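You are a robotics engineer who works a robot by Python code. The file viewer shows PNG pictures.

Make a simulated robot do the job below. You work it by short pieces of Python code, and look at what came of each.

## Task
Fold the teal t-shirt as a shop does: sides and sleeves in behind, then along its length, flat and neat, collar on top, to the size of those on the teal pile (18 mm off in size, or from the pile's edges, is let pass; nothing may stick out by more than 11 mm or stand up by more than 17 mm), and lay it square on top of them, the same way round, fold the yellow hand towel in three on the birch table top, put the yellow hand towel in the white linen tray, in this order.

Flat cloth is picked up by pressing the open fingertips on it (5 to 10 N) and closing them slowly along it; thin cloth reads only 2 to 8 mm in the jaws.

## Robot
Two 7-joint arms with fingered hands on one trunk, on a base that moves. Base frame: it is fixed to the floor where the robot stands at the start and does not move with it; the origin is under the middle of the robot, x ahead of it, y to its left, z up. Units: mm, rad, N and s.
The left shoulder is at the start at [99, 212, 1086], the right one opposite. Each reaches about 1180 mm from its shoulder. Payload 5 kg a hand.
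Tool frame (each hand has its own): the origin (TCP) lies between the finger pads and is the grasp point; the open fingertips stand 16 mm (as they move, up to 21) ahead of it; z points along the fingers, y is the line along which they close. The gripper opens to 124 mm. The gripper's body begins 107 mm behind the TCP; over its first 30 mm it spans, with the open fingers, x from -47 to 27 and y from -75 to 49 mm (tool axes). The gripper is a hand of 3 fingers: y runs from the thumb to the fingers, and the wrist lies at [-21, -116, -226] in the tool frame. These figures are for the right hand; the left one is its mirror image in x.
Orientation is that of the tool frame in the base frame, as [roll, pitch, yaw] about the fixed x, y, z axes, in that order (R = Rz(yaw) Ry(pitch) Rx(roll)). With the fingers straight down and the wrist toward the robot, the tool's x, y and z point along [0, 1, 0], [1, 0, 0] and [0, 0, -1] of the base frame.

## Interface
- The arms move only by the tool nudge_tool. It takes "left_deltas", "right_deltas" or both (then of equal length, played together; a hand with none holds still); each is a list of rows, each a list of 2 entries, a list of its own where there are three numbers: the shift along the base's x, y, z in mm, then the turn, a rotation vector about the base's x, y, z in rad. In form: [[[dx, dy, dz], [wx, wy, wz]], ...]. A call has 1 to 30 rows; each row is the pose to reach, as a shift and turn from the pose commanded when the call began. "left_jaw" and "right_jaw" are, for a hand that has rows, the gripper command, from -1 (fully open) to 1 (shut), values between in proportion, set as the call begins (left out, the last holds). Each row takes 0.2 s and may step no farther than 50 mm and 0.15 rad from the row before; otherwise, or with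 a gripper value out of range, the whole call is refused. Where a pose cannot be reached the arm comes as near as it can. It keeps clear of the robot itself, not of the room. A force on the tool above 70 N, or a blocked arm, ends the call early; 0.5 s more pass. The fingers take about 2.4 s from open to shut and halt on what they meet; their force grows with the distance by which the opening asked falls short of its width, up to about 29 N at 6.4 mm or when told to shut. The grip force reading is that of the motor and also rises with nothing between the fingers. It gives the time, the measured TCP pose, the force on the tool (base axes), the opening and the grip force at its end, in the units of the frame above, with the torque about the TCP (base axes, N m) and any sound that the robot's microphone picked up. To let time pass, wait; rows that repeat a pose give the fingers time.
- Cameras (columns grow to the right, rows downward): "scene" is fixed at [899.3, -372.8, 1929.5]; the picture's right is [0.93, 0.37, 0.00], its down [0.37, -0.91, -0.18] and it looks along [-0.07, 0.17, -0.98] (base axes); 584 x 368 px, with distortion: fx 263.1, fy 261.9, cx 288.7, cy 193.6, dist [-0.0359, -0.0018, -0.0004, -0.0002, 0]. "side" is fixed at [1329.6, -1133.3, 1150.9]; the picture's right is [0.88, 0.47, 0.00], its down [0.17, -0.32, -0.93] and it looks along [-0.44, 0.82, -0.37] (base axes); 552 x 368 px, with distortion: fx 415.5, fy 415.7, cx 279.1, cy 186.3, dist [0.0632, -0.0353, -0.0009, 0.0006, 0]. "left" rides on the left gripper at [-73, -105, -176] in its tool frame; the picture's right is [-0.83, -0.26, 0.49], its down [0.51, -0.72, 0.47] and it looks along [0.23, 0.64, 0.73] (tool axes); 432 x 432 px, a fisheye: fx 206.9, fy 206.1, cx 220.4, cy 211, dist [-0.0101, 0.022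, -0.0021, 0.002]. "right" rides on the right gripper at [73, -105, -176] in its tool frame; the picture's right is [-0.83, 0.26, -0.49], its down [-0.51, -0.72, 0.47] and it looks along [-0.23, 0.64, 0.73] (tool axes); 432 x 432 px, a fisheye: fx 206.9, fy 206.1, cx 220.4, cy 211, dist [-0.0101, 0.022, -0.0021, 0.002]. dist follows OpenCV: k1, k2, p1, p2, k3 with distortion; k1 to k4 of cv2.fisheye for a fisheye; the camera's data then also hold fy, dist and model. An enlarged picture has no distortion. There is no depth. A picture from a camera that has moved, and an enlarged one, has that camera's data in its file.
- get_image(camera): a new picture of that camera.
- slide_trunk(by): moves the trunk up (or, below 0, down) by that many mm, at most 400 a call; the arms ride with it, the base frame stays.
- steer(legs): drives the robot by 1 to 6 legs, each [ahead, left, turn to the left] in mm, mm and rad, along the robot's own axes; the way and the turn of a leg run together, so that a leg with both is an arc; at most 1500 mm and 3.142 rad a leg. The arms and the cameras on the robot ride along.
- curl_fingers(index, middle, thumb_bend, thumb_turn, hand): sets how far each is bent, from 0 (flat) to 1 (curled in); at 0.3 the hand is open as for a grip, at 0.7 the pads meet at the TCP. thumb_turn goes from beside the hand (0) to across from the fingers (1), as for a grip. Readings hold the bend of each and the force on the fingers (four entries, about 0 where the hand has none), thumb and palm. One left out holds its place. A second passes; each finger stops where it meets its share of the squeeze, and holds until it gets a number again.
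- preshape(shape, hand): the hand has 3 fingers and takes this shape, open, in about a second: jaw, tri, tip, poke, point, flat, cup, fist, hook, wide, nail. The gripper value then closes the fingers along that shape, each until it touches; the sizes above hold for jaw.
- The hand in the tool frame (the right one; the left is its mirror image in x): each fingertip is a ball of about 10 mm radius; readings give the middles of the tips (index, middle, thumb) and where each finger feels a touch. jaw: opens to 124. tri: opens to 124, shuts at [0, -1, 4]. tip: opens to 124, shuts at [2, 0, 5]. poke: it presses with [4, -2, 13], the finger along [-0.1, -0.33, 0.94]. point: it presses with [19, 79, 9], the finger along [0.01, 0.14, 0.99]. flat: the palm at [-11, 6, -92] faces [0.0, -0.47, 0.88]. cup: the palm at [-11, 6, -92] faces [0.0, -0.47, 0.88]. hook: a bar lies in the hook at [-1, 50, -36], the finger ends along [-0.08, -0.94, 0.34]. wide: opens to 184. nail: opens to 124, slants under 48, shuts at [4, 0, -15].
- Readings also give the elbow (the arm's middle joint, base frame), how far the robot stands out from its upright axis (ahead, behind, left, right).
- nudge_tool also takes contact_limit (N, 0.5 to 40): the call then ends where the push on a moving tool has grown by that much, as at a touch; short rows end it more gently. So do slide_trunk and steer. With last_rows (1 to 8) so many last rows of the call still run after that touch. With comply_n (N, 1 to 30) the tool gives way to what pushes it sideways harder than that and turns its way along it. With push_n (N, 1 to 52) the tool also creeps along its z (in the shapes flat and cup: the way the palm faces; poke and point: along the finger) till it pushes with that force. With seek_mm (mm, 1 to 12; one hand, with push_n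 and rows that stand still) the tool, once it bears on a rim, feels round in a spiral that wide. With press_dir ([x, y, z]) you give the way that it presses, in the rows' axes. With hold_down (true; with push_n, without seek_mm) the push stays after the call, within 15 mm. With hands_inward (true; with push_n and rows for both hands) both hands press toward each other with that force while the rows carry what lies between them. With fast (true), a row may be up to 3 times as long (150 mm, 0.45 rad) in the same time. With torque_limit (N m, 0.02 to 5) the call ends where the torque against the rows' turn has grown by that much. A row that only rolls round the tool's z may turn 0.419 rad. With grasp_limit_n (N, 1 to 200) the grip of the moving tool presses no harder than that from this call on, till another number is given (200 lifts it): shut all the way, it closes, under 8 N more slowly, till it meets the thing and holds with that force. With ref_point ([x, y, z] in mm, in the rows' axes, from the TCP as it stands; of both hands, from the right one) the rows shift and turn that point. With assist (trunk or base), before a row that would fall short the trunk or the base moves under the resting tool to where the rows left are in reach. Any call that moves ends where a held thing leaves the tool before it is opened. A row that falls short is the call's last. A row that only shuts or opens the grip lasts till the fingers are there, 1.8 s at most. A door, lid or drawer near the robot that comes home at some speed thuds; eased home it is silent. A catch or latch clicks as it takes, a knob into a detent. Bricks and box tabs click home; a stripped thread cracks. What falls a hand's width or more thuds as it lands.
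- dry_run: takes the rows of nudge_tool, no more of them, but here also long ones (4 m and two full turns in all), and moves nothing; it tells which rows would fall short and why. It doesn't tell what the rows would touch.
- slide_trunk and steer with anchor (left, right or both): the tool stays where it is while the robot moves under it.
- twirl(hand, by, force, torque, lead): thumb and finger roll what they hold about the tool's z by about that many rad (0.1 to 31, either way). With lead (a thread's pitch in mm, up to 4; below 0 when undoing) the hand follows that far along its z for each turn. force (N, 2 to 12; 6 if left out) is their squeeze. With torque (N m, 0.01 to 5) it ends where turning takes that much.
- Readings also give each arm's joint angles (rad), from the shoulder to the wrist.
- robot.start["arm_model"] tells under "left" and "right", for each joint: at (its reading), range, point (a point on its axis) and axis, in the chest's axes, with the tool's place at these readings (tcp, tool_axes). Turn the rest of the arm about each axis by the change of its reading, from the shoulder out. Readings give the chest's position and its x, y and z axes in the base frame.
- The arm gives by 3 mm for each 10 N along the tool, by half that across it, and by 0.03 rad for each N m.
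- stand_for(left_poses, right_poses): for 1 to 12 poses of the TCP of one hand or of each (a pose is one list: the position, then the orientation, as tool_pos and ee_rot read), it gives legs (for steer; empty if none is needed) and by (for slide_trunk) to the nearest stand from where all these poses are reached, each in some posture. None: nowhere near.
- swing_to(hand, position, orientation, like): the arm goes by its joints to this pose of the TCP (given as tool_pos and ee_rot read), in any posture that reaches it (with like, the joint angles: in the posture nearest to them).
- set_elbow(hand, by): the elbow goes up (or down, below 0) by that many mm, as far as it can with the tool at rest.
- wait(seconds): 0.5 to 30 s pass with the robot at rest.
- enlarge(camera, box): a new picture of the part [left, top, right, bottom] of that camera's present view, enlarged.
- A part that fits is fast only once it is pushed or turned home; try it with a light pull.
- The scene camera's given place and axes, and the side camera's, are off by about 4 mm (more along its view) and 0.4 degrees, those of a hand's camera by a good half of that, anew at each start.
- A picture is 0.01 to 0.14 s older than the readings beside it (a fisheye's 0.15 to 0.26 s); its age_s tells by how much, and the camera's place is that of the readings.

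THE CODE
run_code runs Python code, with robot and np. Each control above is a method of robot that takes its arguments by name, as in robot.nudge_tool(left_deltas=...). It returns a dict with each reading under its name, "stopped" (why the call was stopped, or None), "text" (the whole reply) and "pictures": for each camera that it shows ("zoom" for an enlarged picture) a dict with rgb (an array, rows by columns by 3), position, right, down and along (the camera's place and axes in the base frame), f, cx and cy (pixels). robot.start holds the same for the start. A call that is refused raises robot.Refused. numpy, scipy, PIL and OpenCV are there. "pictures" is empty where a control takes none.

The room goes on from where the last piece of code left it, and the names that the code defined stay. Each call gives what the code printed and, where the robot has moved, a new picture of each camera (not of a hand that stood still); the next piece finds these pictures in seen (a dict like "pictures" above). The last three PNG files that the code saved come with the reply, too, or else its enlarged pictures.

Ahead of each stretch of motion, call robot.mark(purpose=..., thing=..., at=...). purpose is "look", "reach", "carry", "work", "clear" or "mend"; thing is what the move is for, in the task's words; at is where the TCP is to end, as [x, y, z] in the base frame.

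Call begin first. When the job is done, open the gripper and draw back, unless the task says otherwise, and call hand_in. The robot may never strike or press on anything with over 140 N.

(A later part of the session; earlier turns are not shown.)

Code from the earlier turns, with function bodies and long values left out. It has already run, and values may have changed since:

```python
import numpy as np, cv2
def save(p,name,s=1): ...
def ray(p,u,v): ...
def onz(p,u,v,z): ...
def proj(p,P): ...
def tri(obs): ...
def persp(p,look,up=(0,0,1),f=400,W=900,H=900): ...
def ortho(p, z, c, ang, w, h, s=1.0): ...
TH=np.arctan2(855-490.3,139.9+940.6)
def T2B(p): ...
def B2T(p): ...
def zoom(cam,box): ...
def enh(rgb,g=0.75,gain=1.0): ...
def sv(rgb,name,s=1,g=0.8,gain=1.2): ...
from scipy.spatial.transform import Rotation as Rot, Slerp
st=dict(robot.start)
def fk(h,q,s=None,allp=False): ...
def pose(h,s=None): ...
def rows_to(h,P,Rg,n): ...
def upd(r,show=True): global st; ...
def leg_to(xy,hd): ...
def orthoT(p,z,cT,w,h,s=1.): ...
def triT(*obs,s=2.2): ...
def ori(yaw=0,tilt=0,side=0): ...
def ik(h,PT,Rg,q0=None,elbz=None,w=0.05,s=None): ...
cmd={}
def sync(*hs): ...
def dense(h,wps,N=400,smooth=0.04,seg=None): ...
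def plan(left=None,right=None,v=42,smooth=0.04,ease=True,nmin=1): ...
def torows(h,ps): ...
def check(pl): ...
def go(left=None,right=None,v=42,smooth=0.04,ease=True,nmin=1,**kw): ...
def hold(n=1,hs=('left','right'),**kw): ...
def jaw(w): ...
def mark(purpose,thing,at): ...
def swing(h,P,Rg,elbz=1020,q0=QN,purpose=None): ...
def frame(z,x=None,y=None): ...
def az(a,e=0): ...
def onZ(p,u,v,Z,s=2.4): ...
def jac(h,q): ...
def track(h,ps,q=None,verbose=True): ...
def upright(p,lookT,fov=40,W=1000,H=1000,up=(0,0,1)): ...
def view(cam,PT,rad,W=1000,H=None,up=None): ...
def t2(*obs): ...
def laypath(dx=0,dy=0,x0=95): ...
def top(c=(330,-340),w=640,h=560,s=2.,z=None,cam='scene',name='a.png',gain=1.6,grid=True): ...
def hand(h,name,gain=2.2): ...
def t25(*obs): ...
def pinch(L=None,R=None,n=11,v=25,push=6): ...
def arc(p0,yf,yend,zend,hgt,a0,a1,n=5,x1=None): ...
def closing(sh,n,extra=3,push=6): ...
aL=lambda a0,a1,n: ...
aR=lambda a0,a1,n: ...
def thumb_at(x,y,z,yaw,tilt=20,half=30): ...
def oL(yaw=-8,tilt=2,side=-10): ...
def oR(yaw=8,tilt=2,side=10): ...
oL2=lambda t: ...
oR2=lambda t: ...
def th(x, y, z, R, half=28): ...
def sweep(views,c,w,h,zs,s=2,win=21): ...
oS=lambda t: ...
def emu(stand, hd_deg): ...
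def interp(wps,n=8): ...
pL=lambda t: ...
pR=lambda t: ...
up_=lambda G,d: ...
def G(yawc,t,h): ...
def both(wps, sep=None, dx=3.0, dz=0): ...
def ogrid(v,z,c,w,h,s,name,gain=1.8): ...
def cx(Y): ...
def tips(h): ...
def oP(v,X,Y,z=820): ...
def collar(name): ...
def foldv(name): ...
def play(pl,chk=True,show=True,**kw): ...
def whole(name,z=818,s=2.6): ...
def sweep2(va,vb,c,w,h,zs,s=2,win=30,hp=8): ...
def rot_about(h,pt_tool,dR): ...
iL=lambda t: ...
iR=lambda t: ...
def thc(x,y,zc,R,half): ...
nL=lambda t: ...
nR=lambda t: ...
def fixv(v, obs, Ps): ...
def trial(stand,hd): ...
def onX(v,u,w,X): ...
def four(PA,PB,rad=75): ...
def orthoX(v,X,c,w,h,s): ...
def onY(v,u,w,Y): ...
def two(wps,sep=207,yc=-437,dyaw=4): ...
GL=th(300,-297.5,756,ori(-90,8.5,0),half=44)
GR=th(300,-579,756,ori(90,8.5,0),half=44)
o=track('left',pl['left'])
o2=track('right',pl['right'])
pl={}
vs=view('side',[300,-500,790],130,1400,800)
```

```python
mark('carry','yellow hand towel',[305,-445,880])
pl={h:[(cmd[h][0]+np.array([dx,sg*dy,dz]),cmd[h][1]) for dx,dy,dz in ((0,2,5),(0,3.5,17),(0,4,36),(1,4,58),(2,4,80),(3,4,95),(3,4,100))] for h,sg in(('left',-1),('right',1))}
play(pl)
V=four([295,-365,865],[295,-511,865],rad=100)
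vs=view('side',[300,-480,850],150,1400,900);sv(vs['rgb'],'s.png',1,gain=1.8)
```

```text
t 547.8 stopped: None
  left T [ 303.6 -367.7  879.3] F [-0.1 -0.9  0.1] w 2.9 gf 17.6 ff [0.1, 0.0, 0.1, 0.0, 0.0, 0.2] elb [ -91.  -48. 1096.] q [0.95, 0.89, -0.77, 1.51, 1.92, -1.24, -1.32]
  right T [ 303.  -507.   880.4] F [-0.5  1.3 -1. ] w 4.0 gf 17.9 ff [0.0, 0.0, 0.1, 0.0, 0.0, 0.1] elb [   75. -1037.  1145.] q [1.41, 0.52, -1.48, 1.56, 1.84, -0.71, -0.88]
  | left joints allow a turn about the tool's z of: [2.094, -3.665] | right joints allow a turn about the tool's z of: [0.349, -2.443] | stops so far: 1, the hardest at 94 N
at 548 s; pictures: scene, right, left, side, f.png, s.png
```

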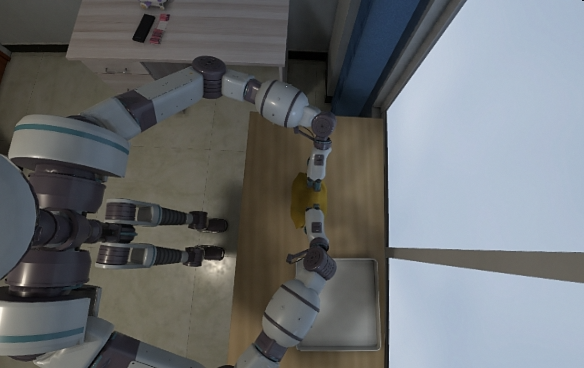

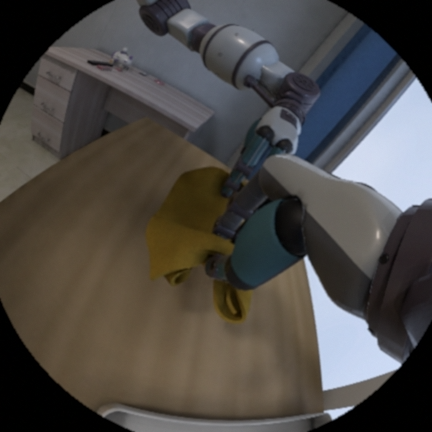

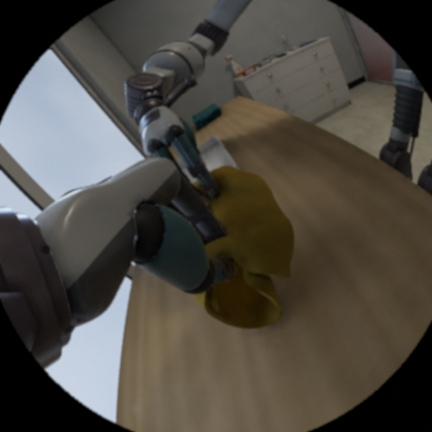

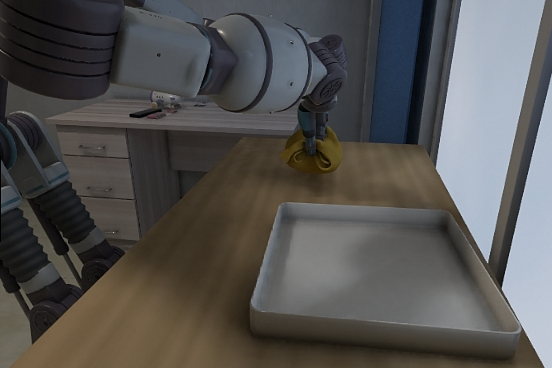

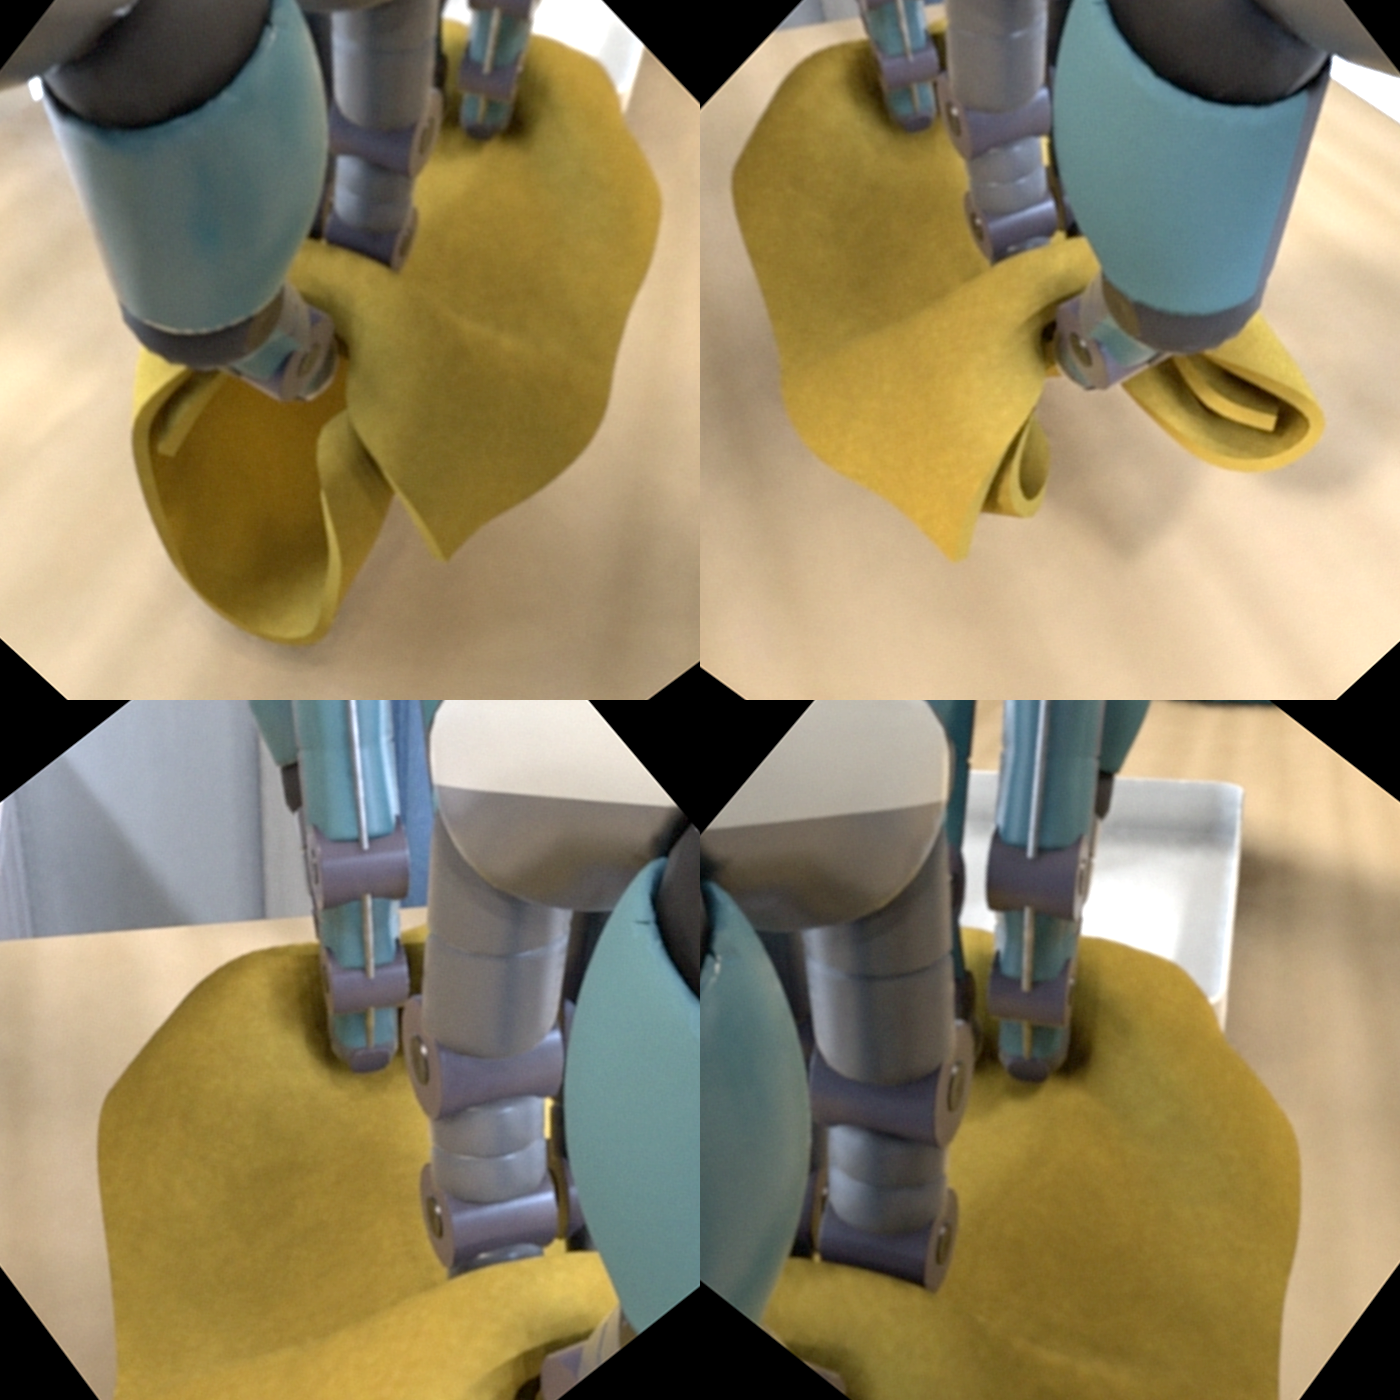

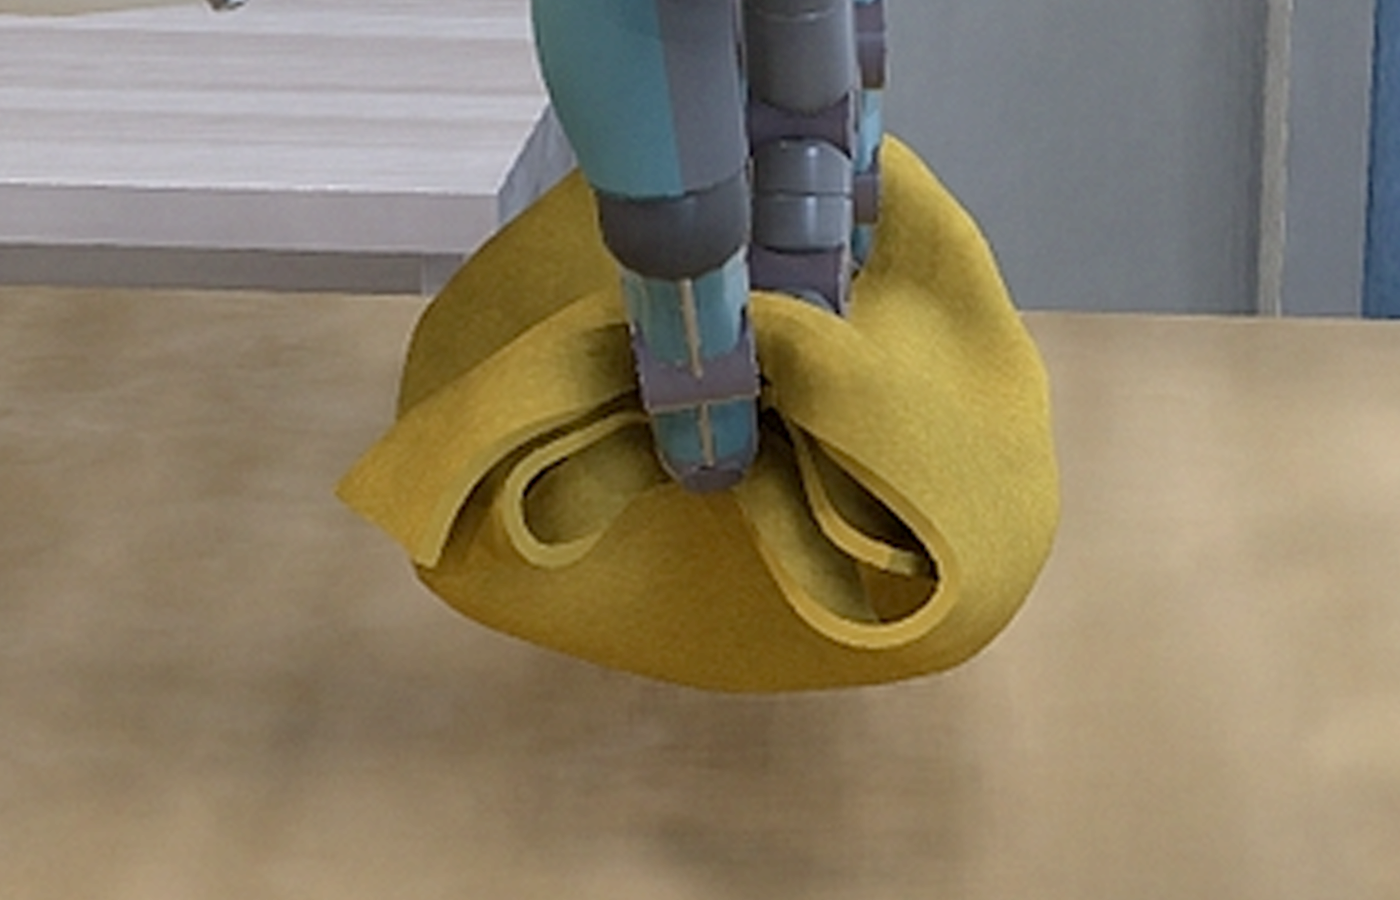

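```python
def ends(wps,sep=139):
    L=[];R=[]
    for (x,y,z),yw in wps:
        l=np.array([-np.sin(np.radians(yw)),np.cos(np.radians(yw)),0]);c=np.array([x,y,z],float)
        L.append((c+l*sep/2,ori(-90+yw,15,0)));R.append((c-l*sep/2,ori(90+yw,15,0)))
    return dict(left=L,right=R)
mark('carry','yellow hand towel',[425,-850,850])
pl=plan(**ends([((325,-500,925),0.5),((405,-770,928),2),((425,-850,900),2.9),((425,-850,848),2.9)]),v=36)
track('left',pl['left']);track('right',pl['right']);print(len(pl['left']))
play(pl)
V=four([420,-780,830],[425,-920,830],rad=110)
vs=view('side',[425,-880,815],150,1400,900);sv(vs['rgb'],'s.png',1,gain=1.6)
```

```text
left end q [1.22, 0.2, -1.01, 1.08, 1.58, -1.01, -1.05] elb [  79. -345. 1058.] min elb z 1058 max err 0.0
right end q [1.37, 0.69, -1.25, 0.86, 2.22, -1.35, -1.72] elb [   32. -1113.  1155.] min elb z 1146 max err 0.0
16
t 552.0 stopped: None
  left T [ 421.  -782.3  851.9] F [-0.2 -1.6 -0.2] w 2.8 gf 18.2 ff [0.1, 0.0, 0.0, 0.0, 0.0, 0.0] elb [  80. -343. 1062.] q [1.23, 0.2, -1.02, 1.09, 1.58, -1.0, -1.04]
  right T [ 429.2 -920.6  849.2] F [-0.5  1.1  0.3] w 4.1 gf 17.6 ff [0.0, 0.1, 0.0, 0.0, 0.0, 0.0] elb [   31. -1112.  1156.] q [1.37, 0.69, -1.24, 0.86, 2.22, -1.35, -1.72]
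  | left joints allow a turn about the tool's z of: [1.047, -3.84] | right joints allow a turn about the tool's z of: [1.047, -1.396] | stops so far: 1, the hardest at 94 N
at 552 s; pictures: scene, right, left, side, f.png, s.png
```

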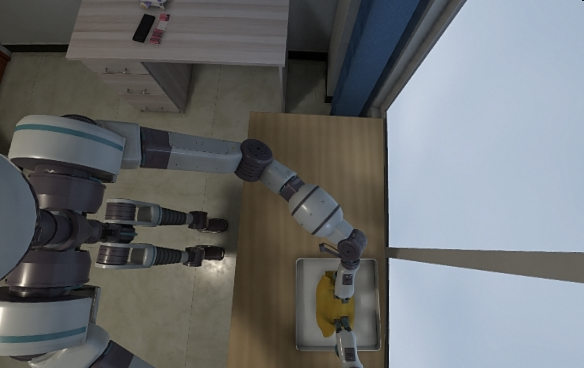

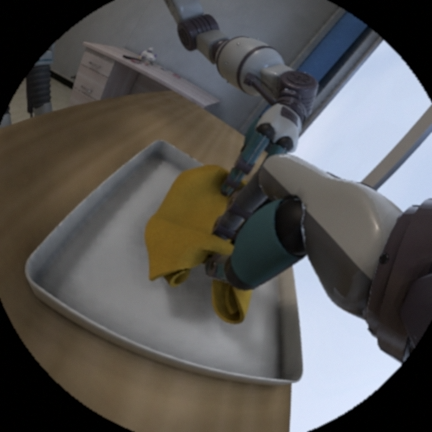

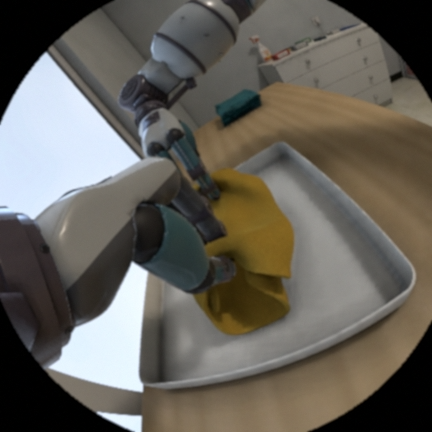

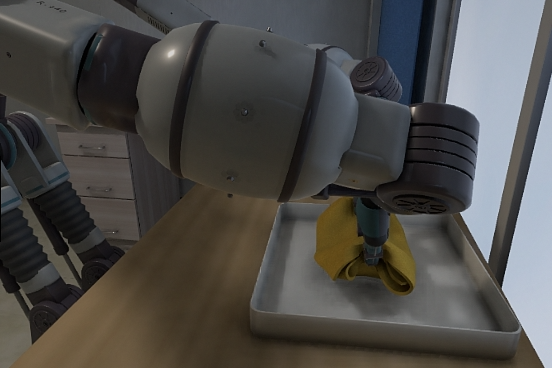

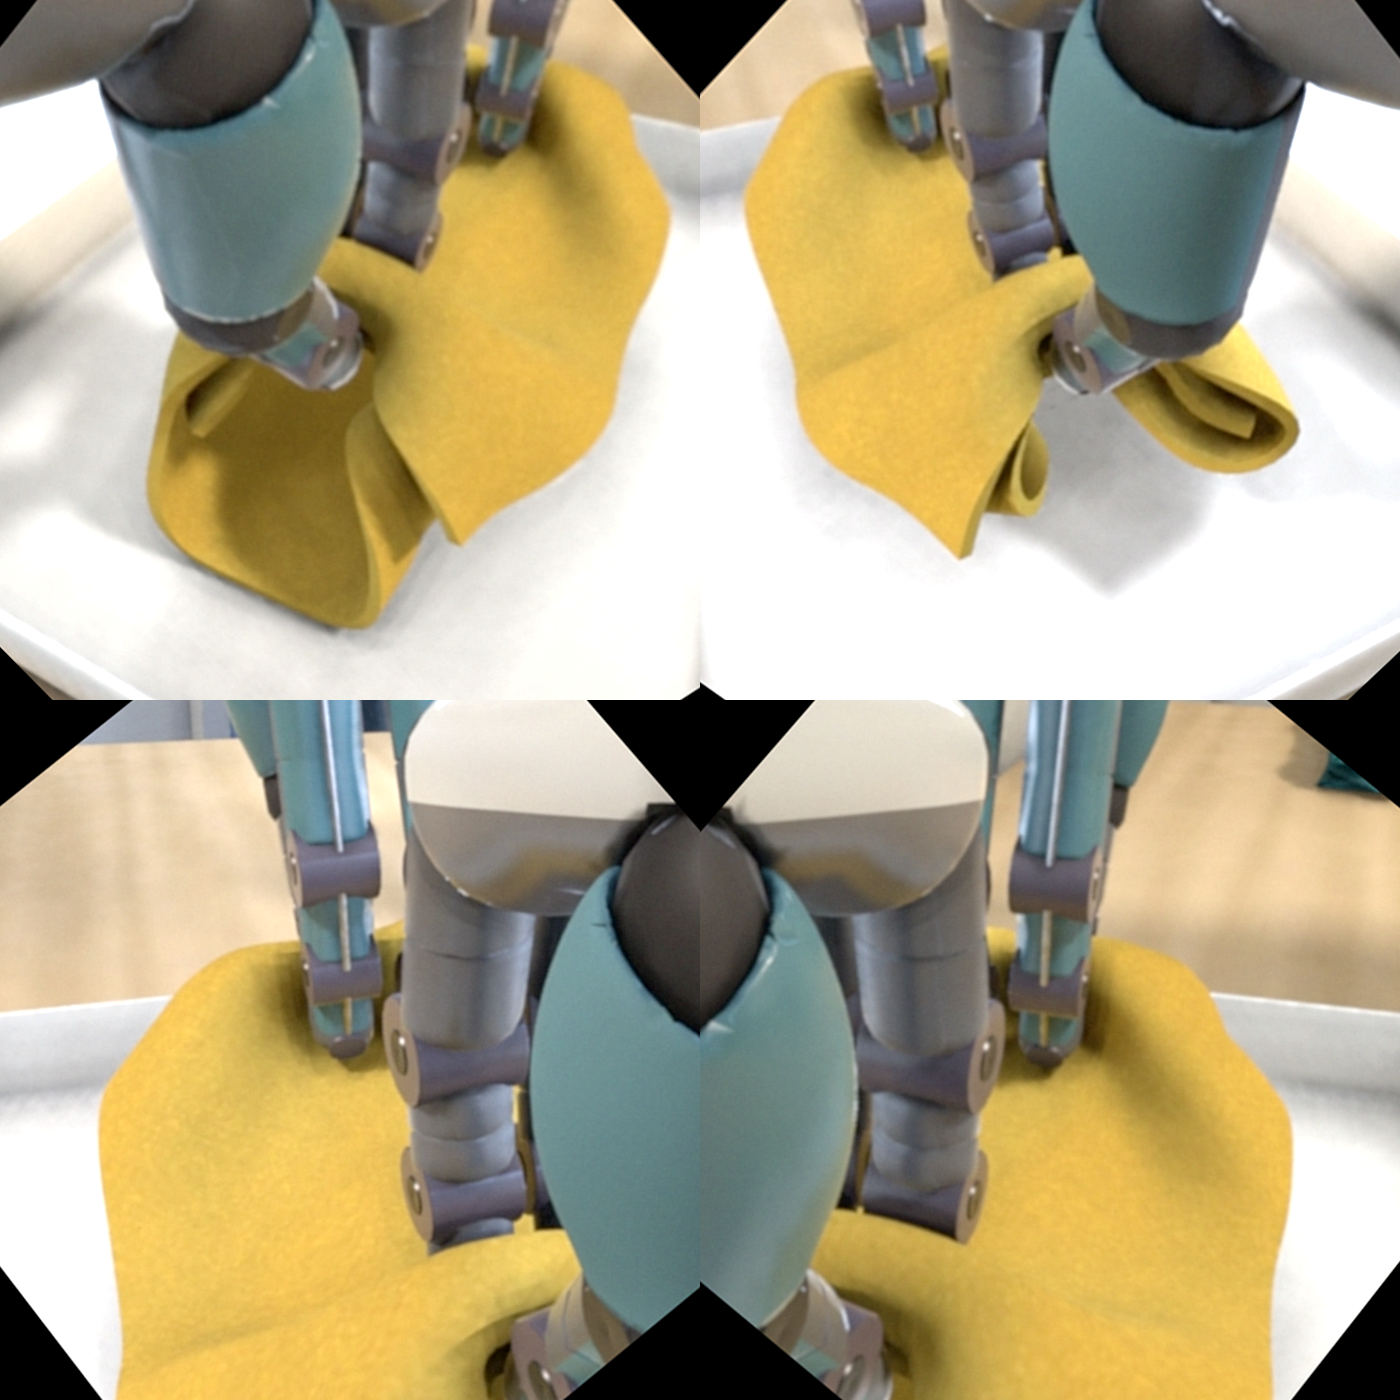

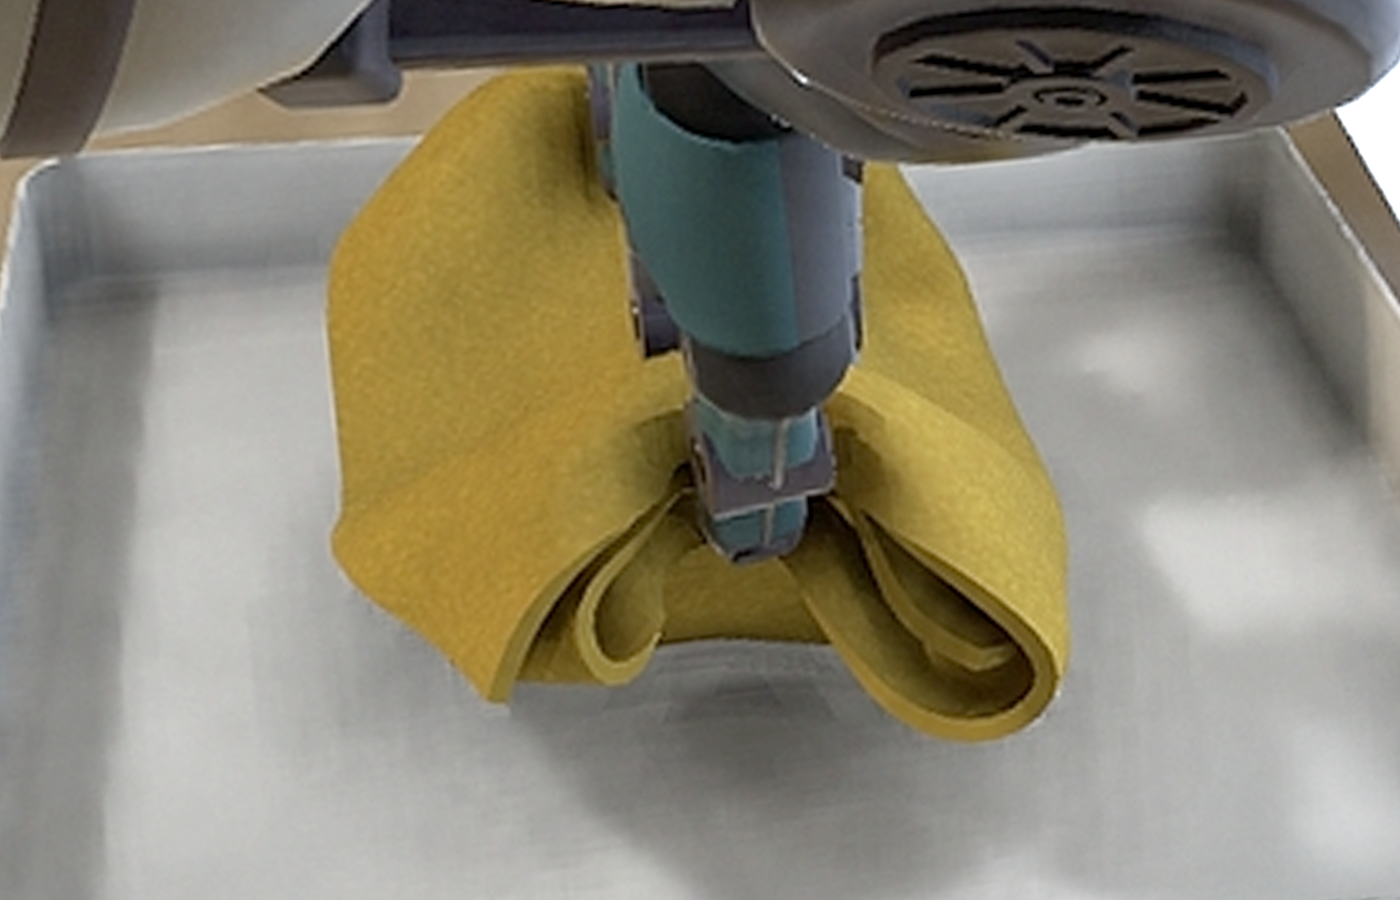

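```python
mark('carry','yellow hand towel',[425,-850,806])
go(**ends([((425,-851,806),2.9)]),v=12)
V=four([420,-780,795],[425,-920,795],rad=110)
vs=view('side',[425,-900,790],140,1400,900);sv(vs['rgb'],'s.png',1,gain=1.6)
```

```text
t 553.8 stopped: None
  left T [ 421.9 -779.4  804.4] F [ 0.2 -0.6  0.6] w 2.8 gf 17.8 ff [0.1, 0.0, 0.0, 0.0, 0.0, 0.1] elb [  72. -359. 1047.] q [1.19, 0.17, -1.0, 0.99, 1.59, -0.98, -1.14]
  right T [ 427.7 -920.3  806.8] F [0.2 0.7 0.6] w 4.1 gf 17.6 ff [0.0, 0.0, 0.0, 0.0, 0.0, 0.0] elb [   37. -1093.  1133.] q [1.33, 0.64, -1.23, 0.76, 2.2, -1.36, -1.79]
  | left joints allow a turn about the tool's z of: [0.698, -3.491] | right joints allow a turn about the tool's z of: [1.047, -0.524] | stops so far: 1, the hardest at 94 N
at 554 s; pictures: scene, right, left, side, f.png, s.png
```

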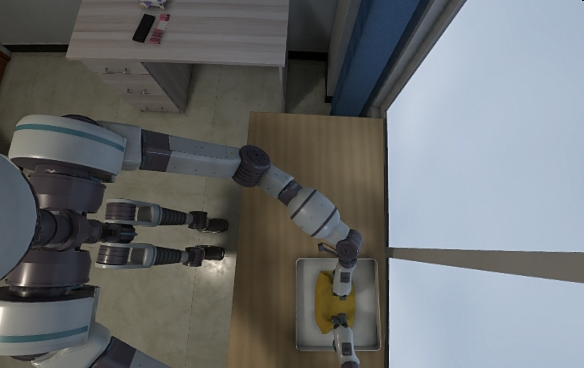

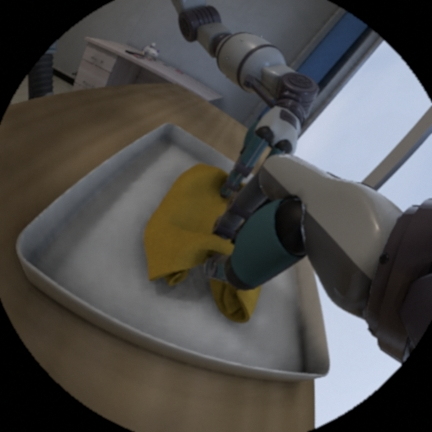

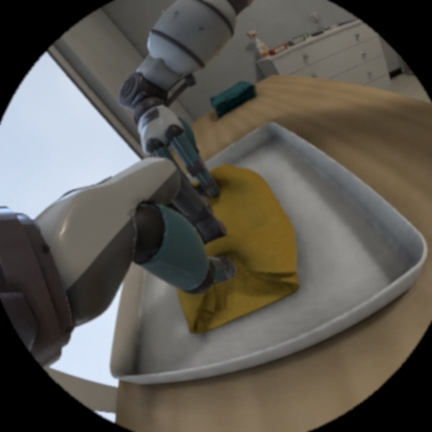

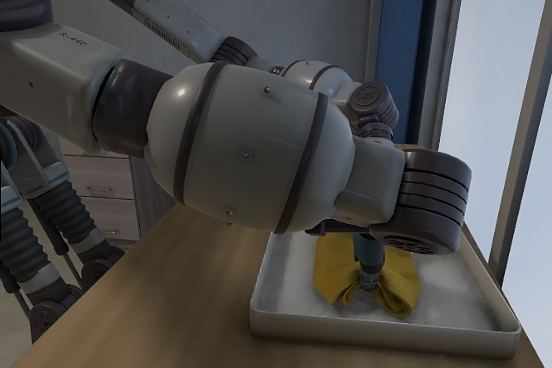

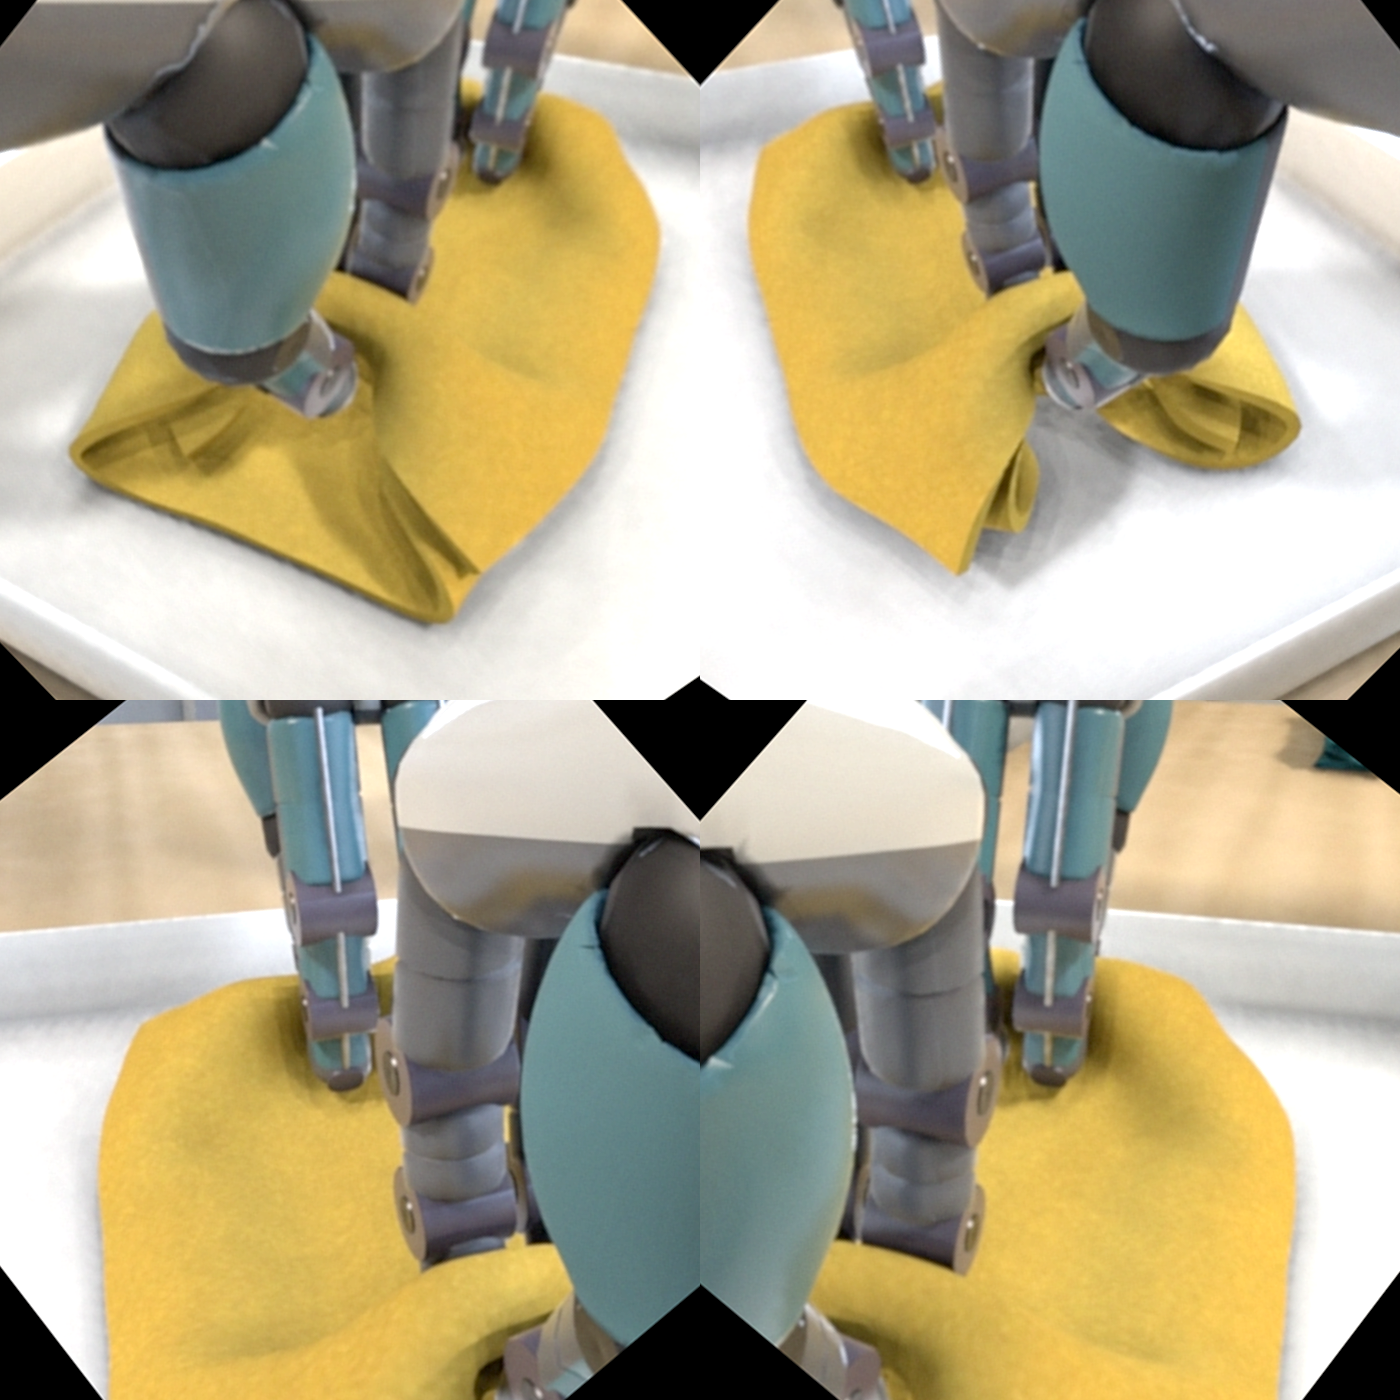

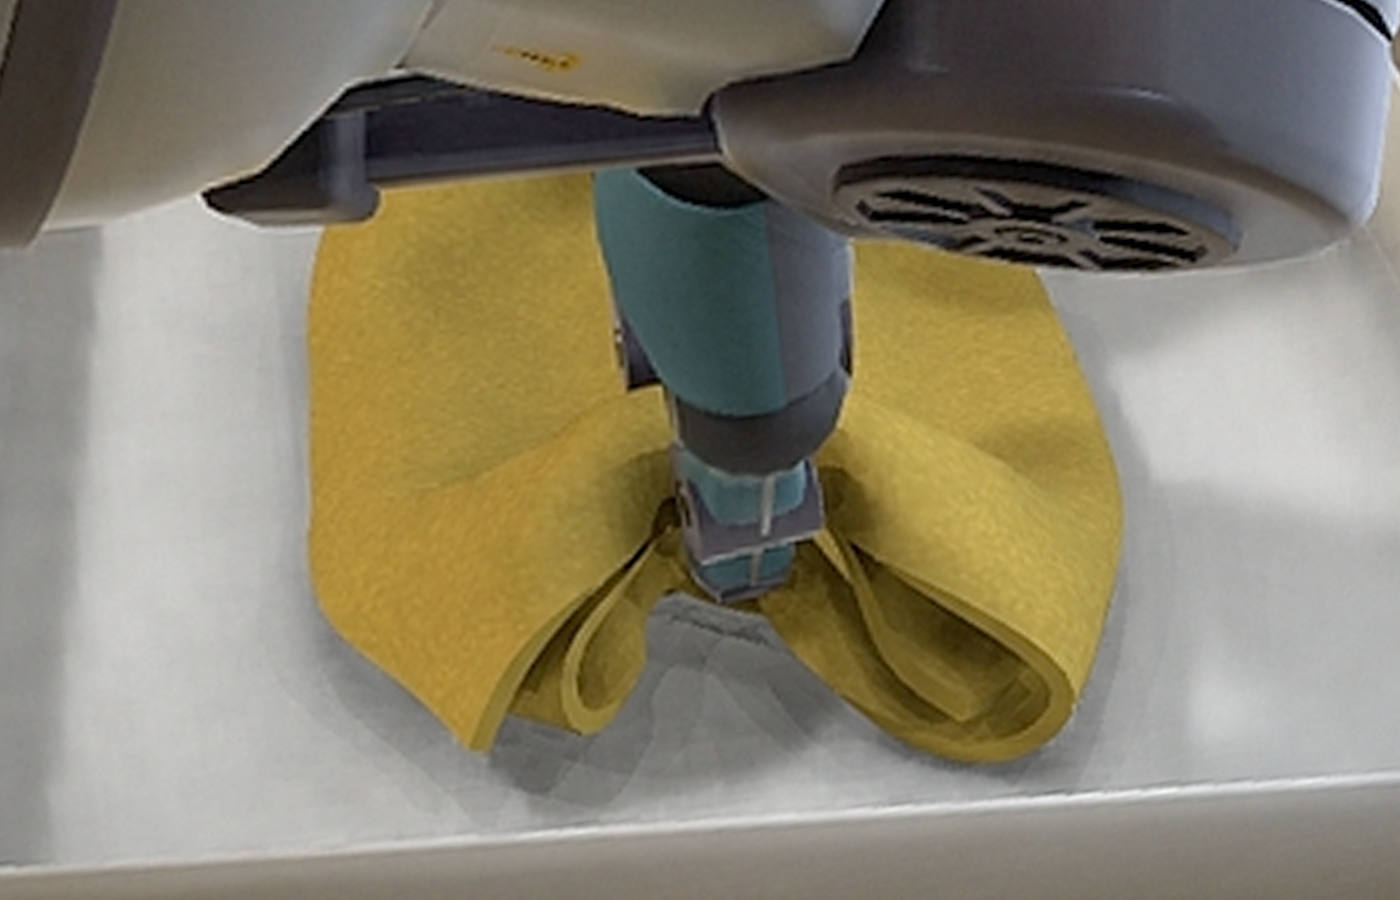

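```python
go(**ends([((425,-851,792),2.9)],sep=141),v=7,show=False)
print(st['left_force'],st['right_force'])
mark('clear','yellow hand towel',[425,-850,850])
pl={}
for h,yw,sg in(('left',-87.1,1),('right',92.9,-1)):
    p0,r0=cmd[h];ax=Rot.from_euler('z',TH+np.radians(yw)).apply([0,-1,0]);l=np.array([-0.05,1,0])*sg
    pl[h]=[(p0+l*d+[0,0,dz],Rot.from_rotvec(-ax*np.radians(t))*r0) for d,t,dz in((4,1,0),(9,2,0),(14,3.5,0),(19,5,0),(24,6,0),(28,6,1),(30,6,4),(31,6,16),(31,6,36),(31,6,52))]
play(pl,chk=False,left_jaw=jaw(66),right_jaw=jaw(66))
V=four([420,-760,775],[425,-940,775],rad=115)
vs=view('side',[425,-880,780],150,1400,900);sv(vs['rgb'],'s.png',1,gain=1.6)
T1=top((430,-850),420,380,2.4,775,'scene','t.png',gain=1.3)
```

```text
[1.0, -0.6, 0.3] [-0.9, 1.5, 1.1]
t 557.4 stopped: None
  left T [ 421.6 -751.   844.1] F [-0.7 -0.2 -0.1] w 66.1 gf 0.1 ff [0.0, 0.0, 0.0, 0.0, 0.0, 0.0] elb [  85. -325. 1068.] q [1.25, 0.24, -1.06, 1.11, 1.52, -1.04, -0.97]
  right T [ 430.8 -952.6  843.6] F [-0.1 -0.2  0.3] w 66.1 gf 0.1 ff [0.1, 0.0, 0.1, 0.1, 0.0, 0.1] elb [   34. -1118.  1168.] q [1.4, 0.71, -1.29, 0.85, 2.15, -1.35, -1.71]
  | left joints allow a turn about the tool's z of: [1.047, -3.142] | right joints allow a turn about the tool's z of: [1.047, -1.396] | stops so far: 1, the hardest at 94 N
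at 557 s; pictures: scene, right, left, side, f.png, s.png, t.png
```

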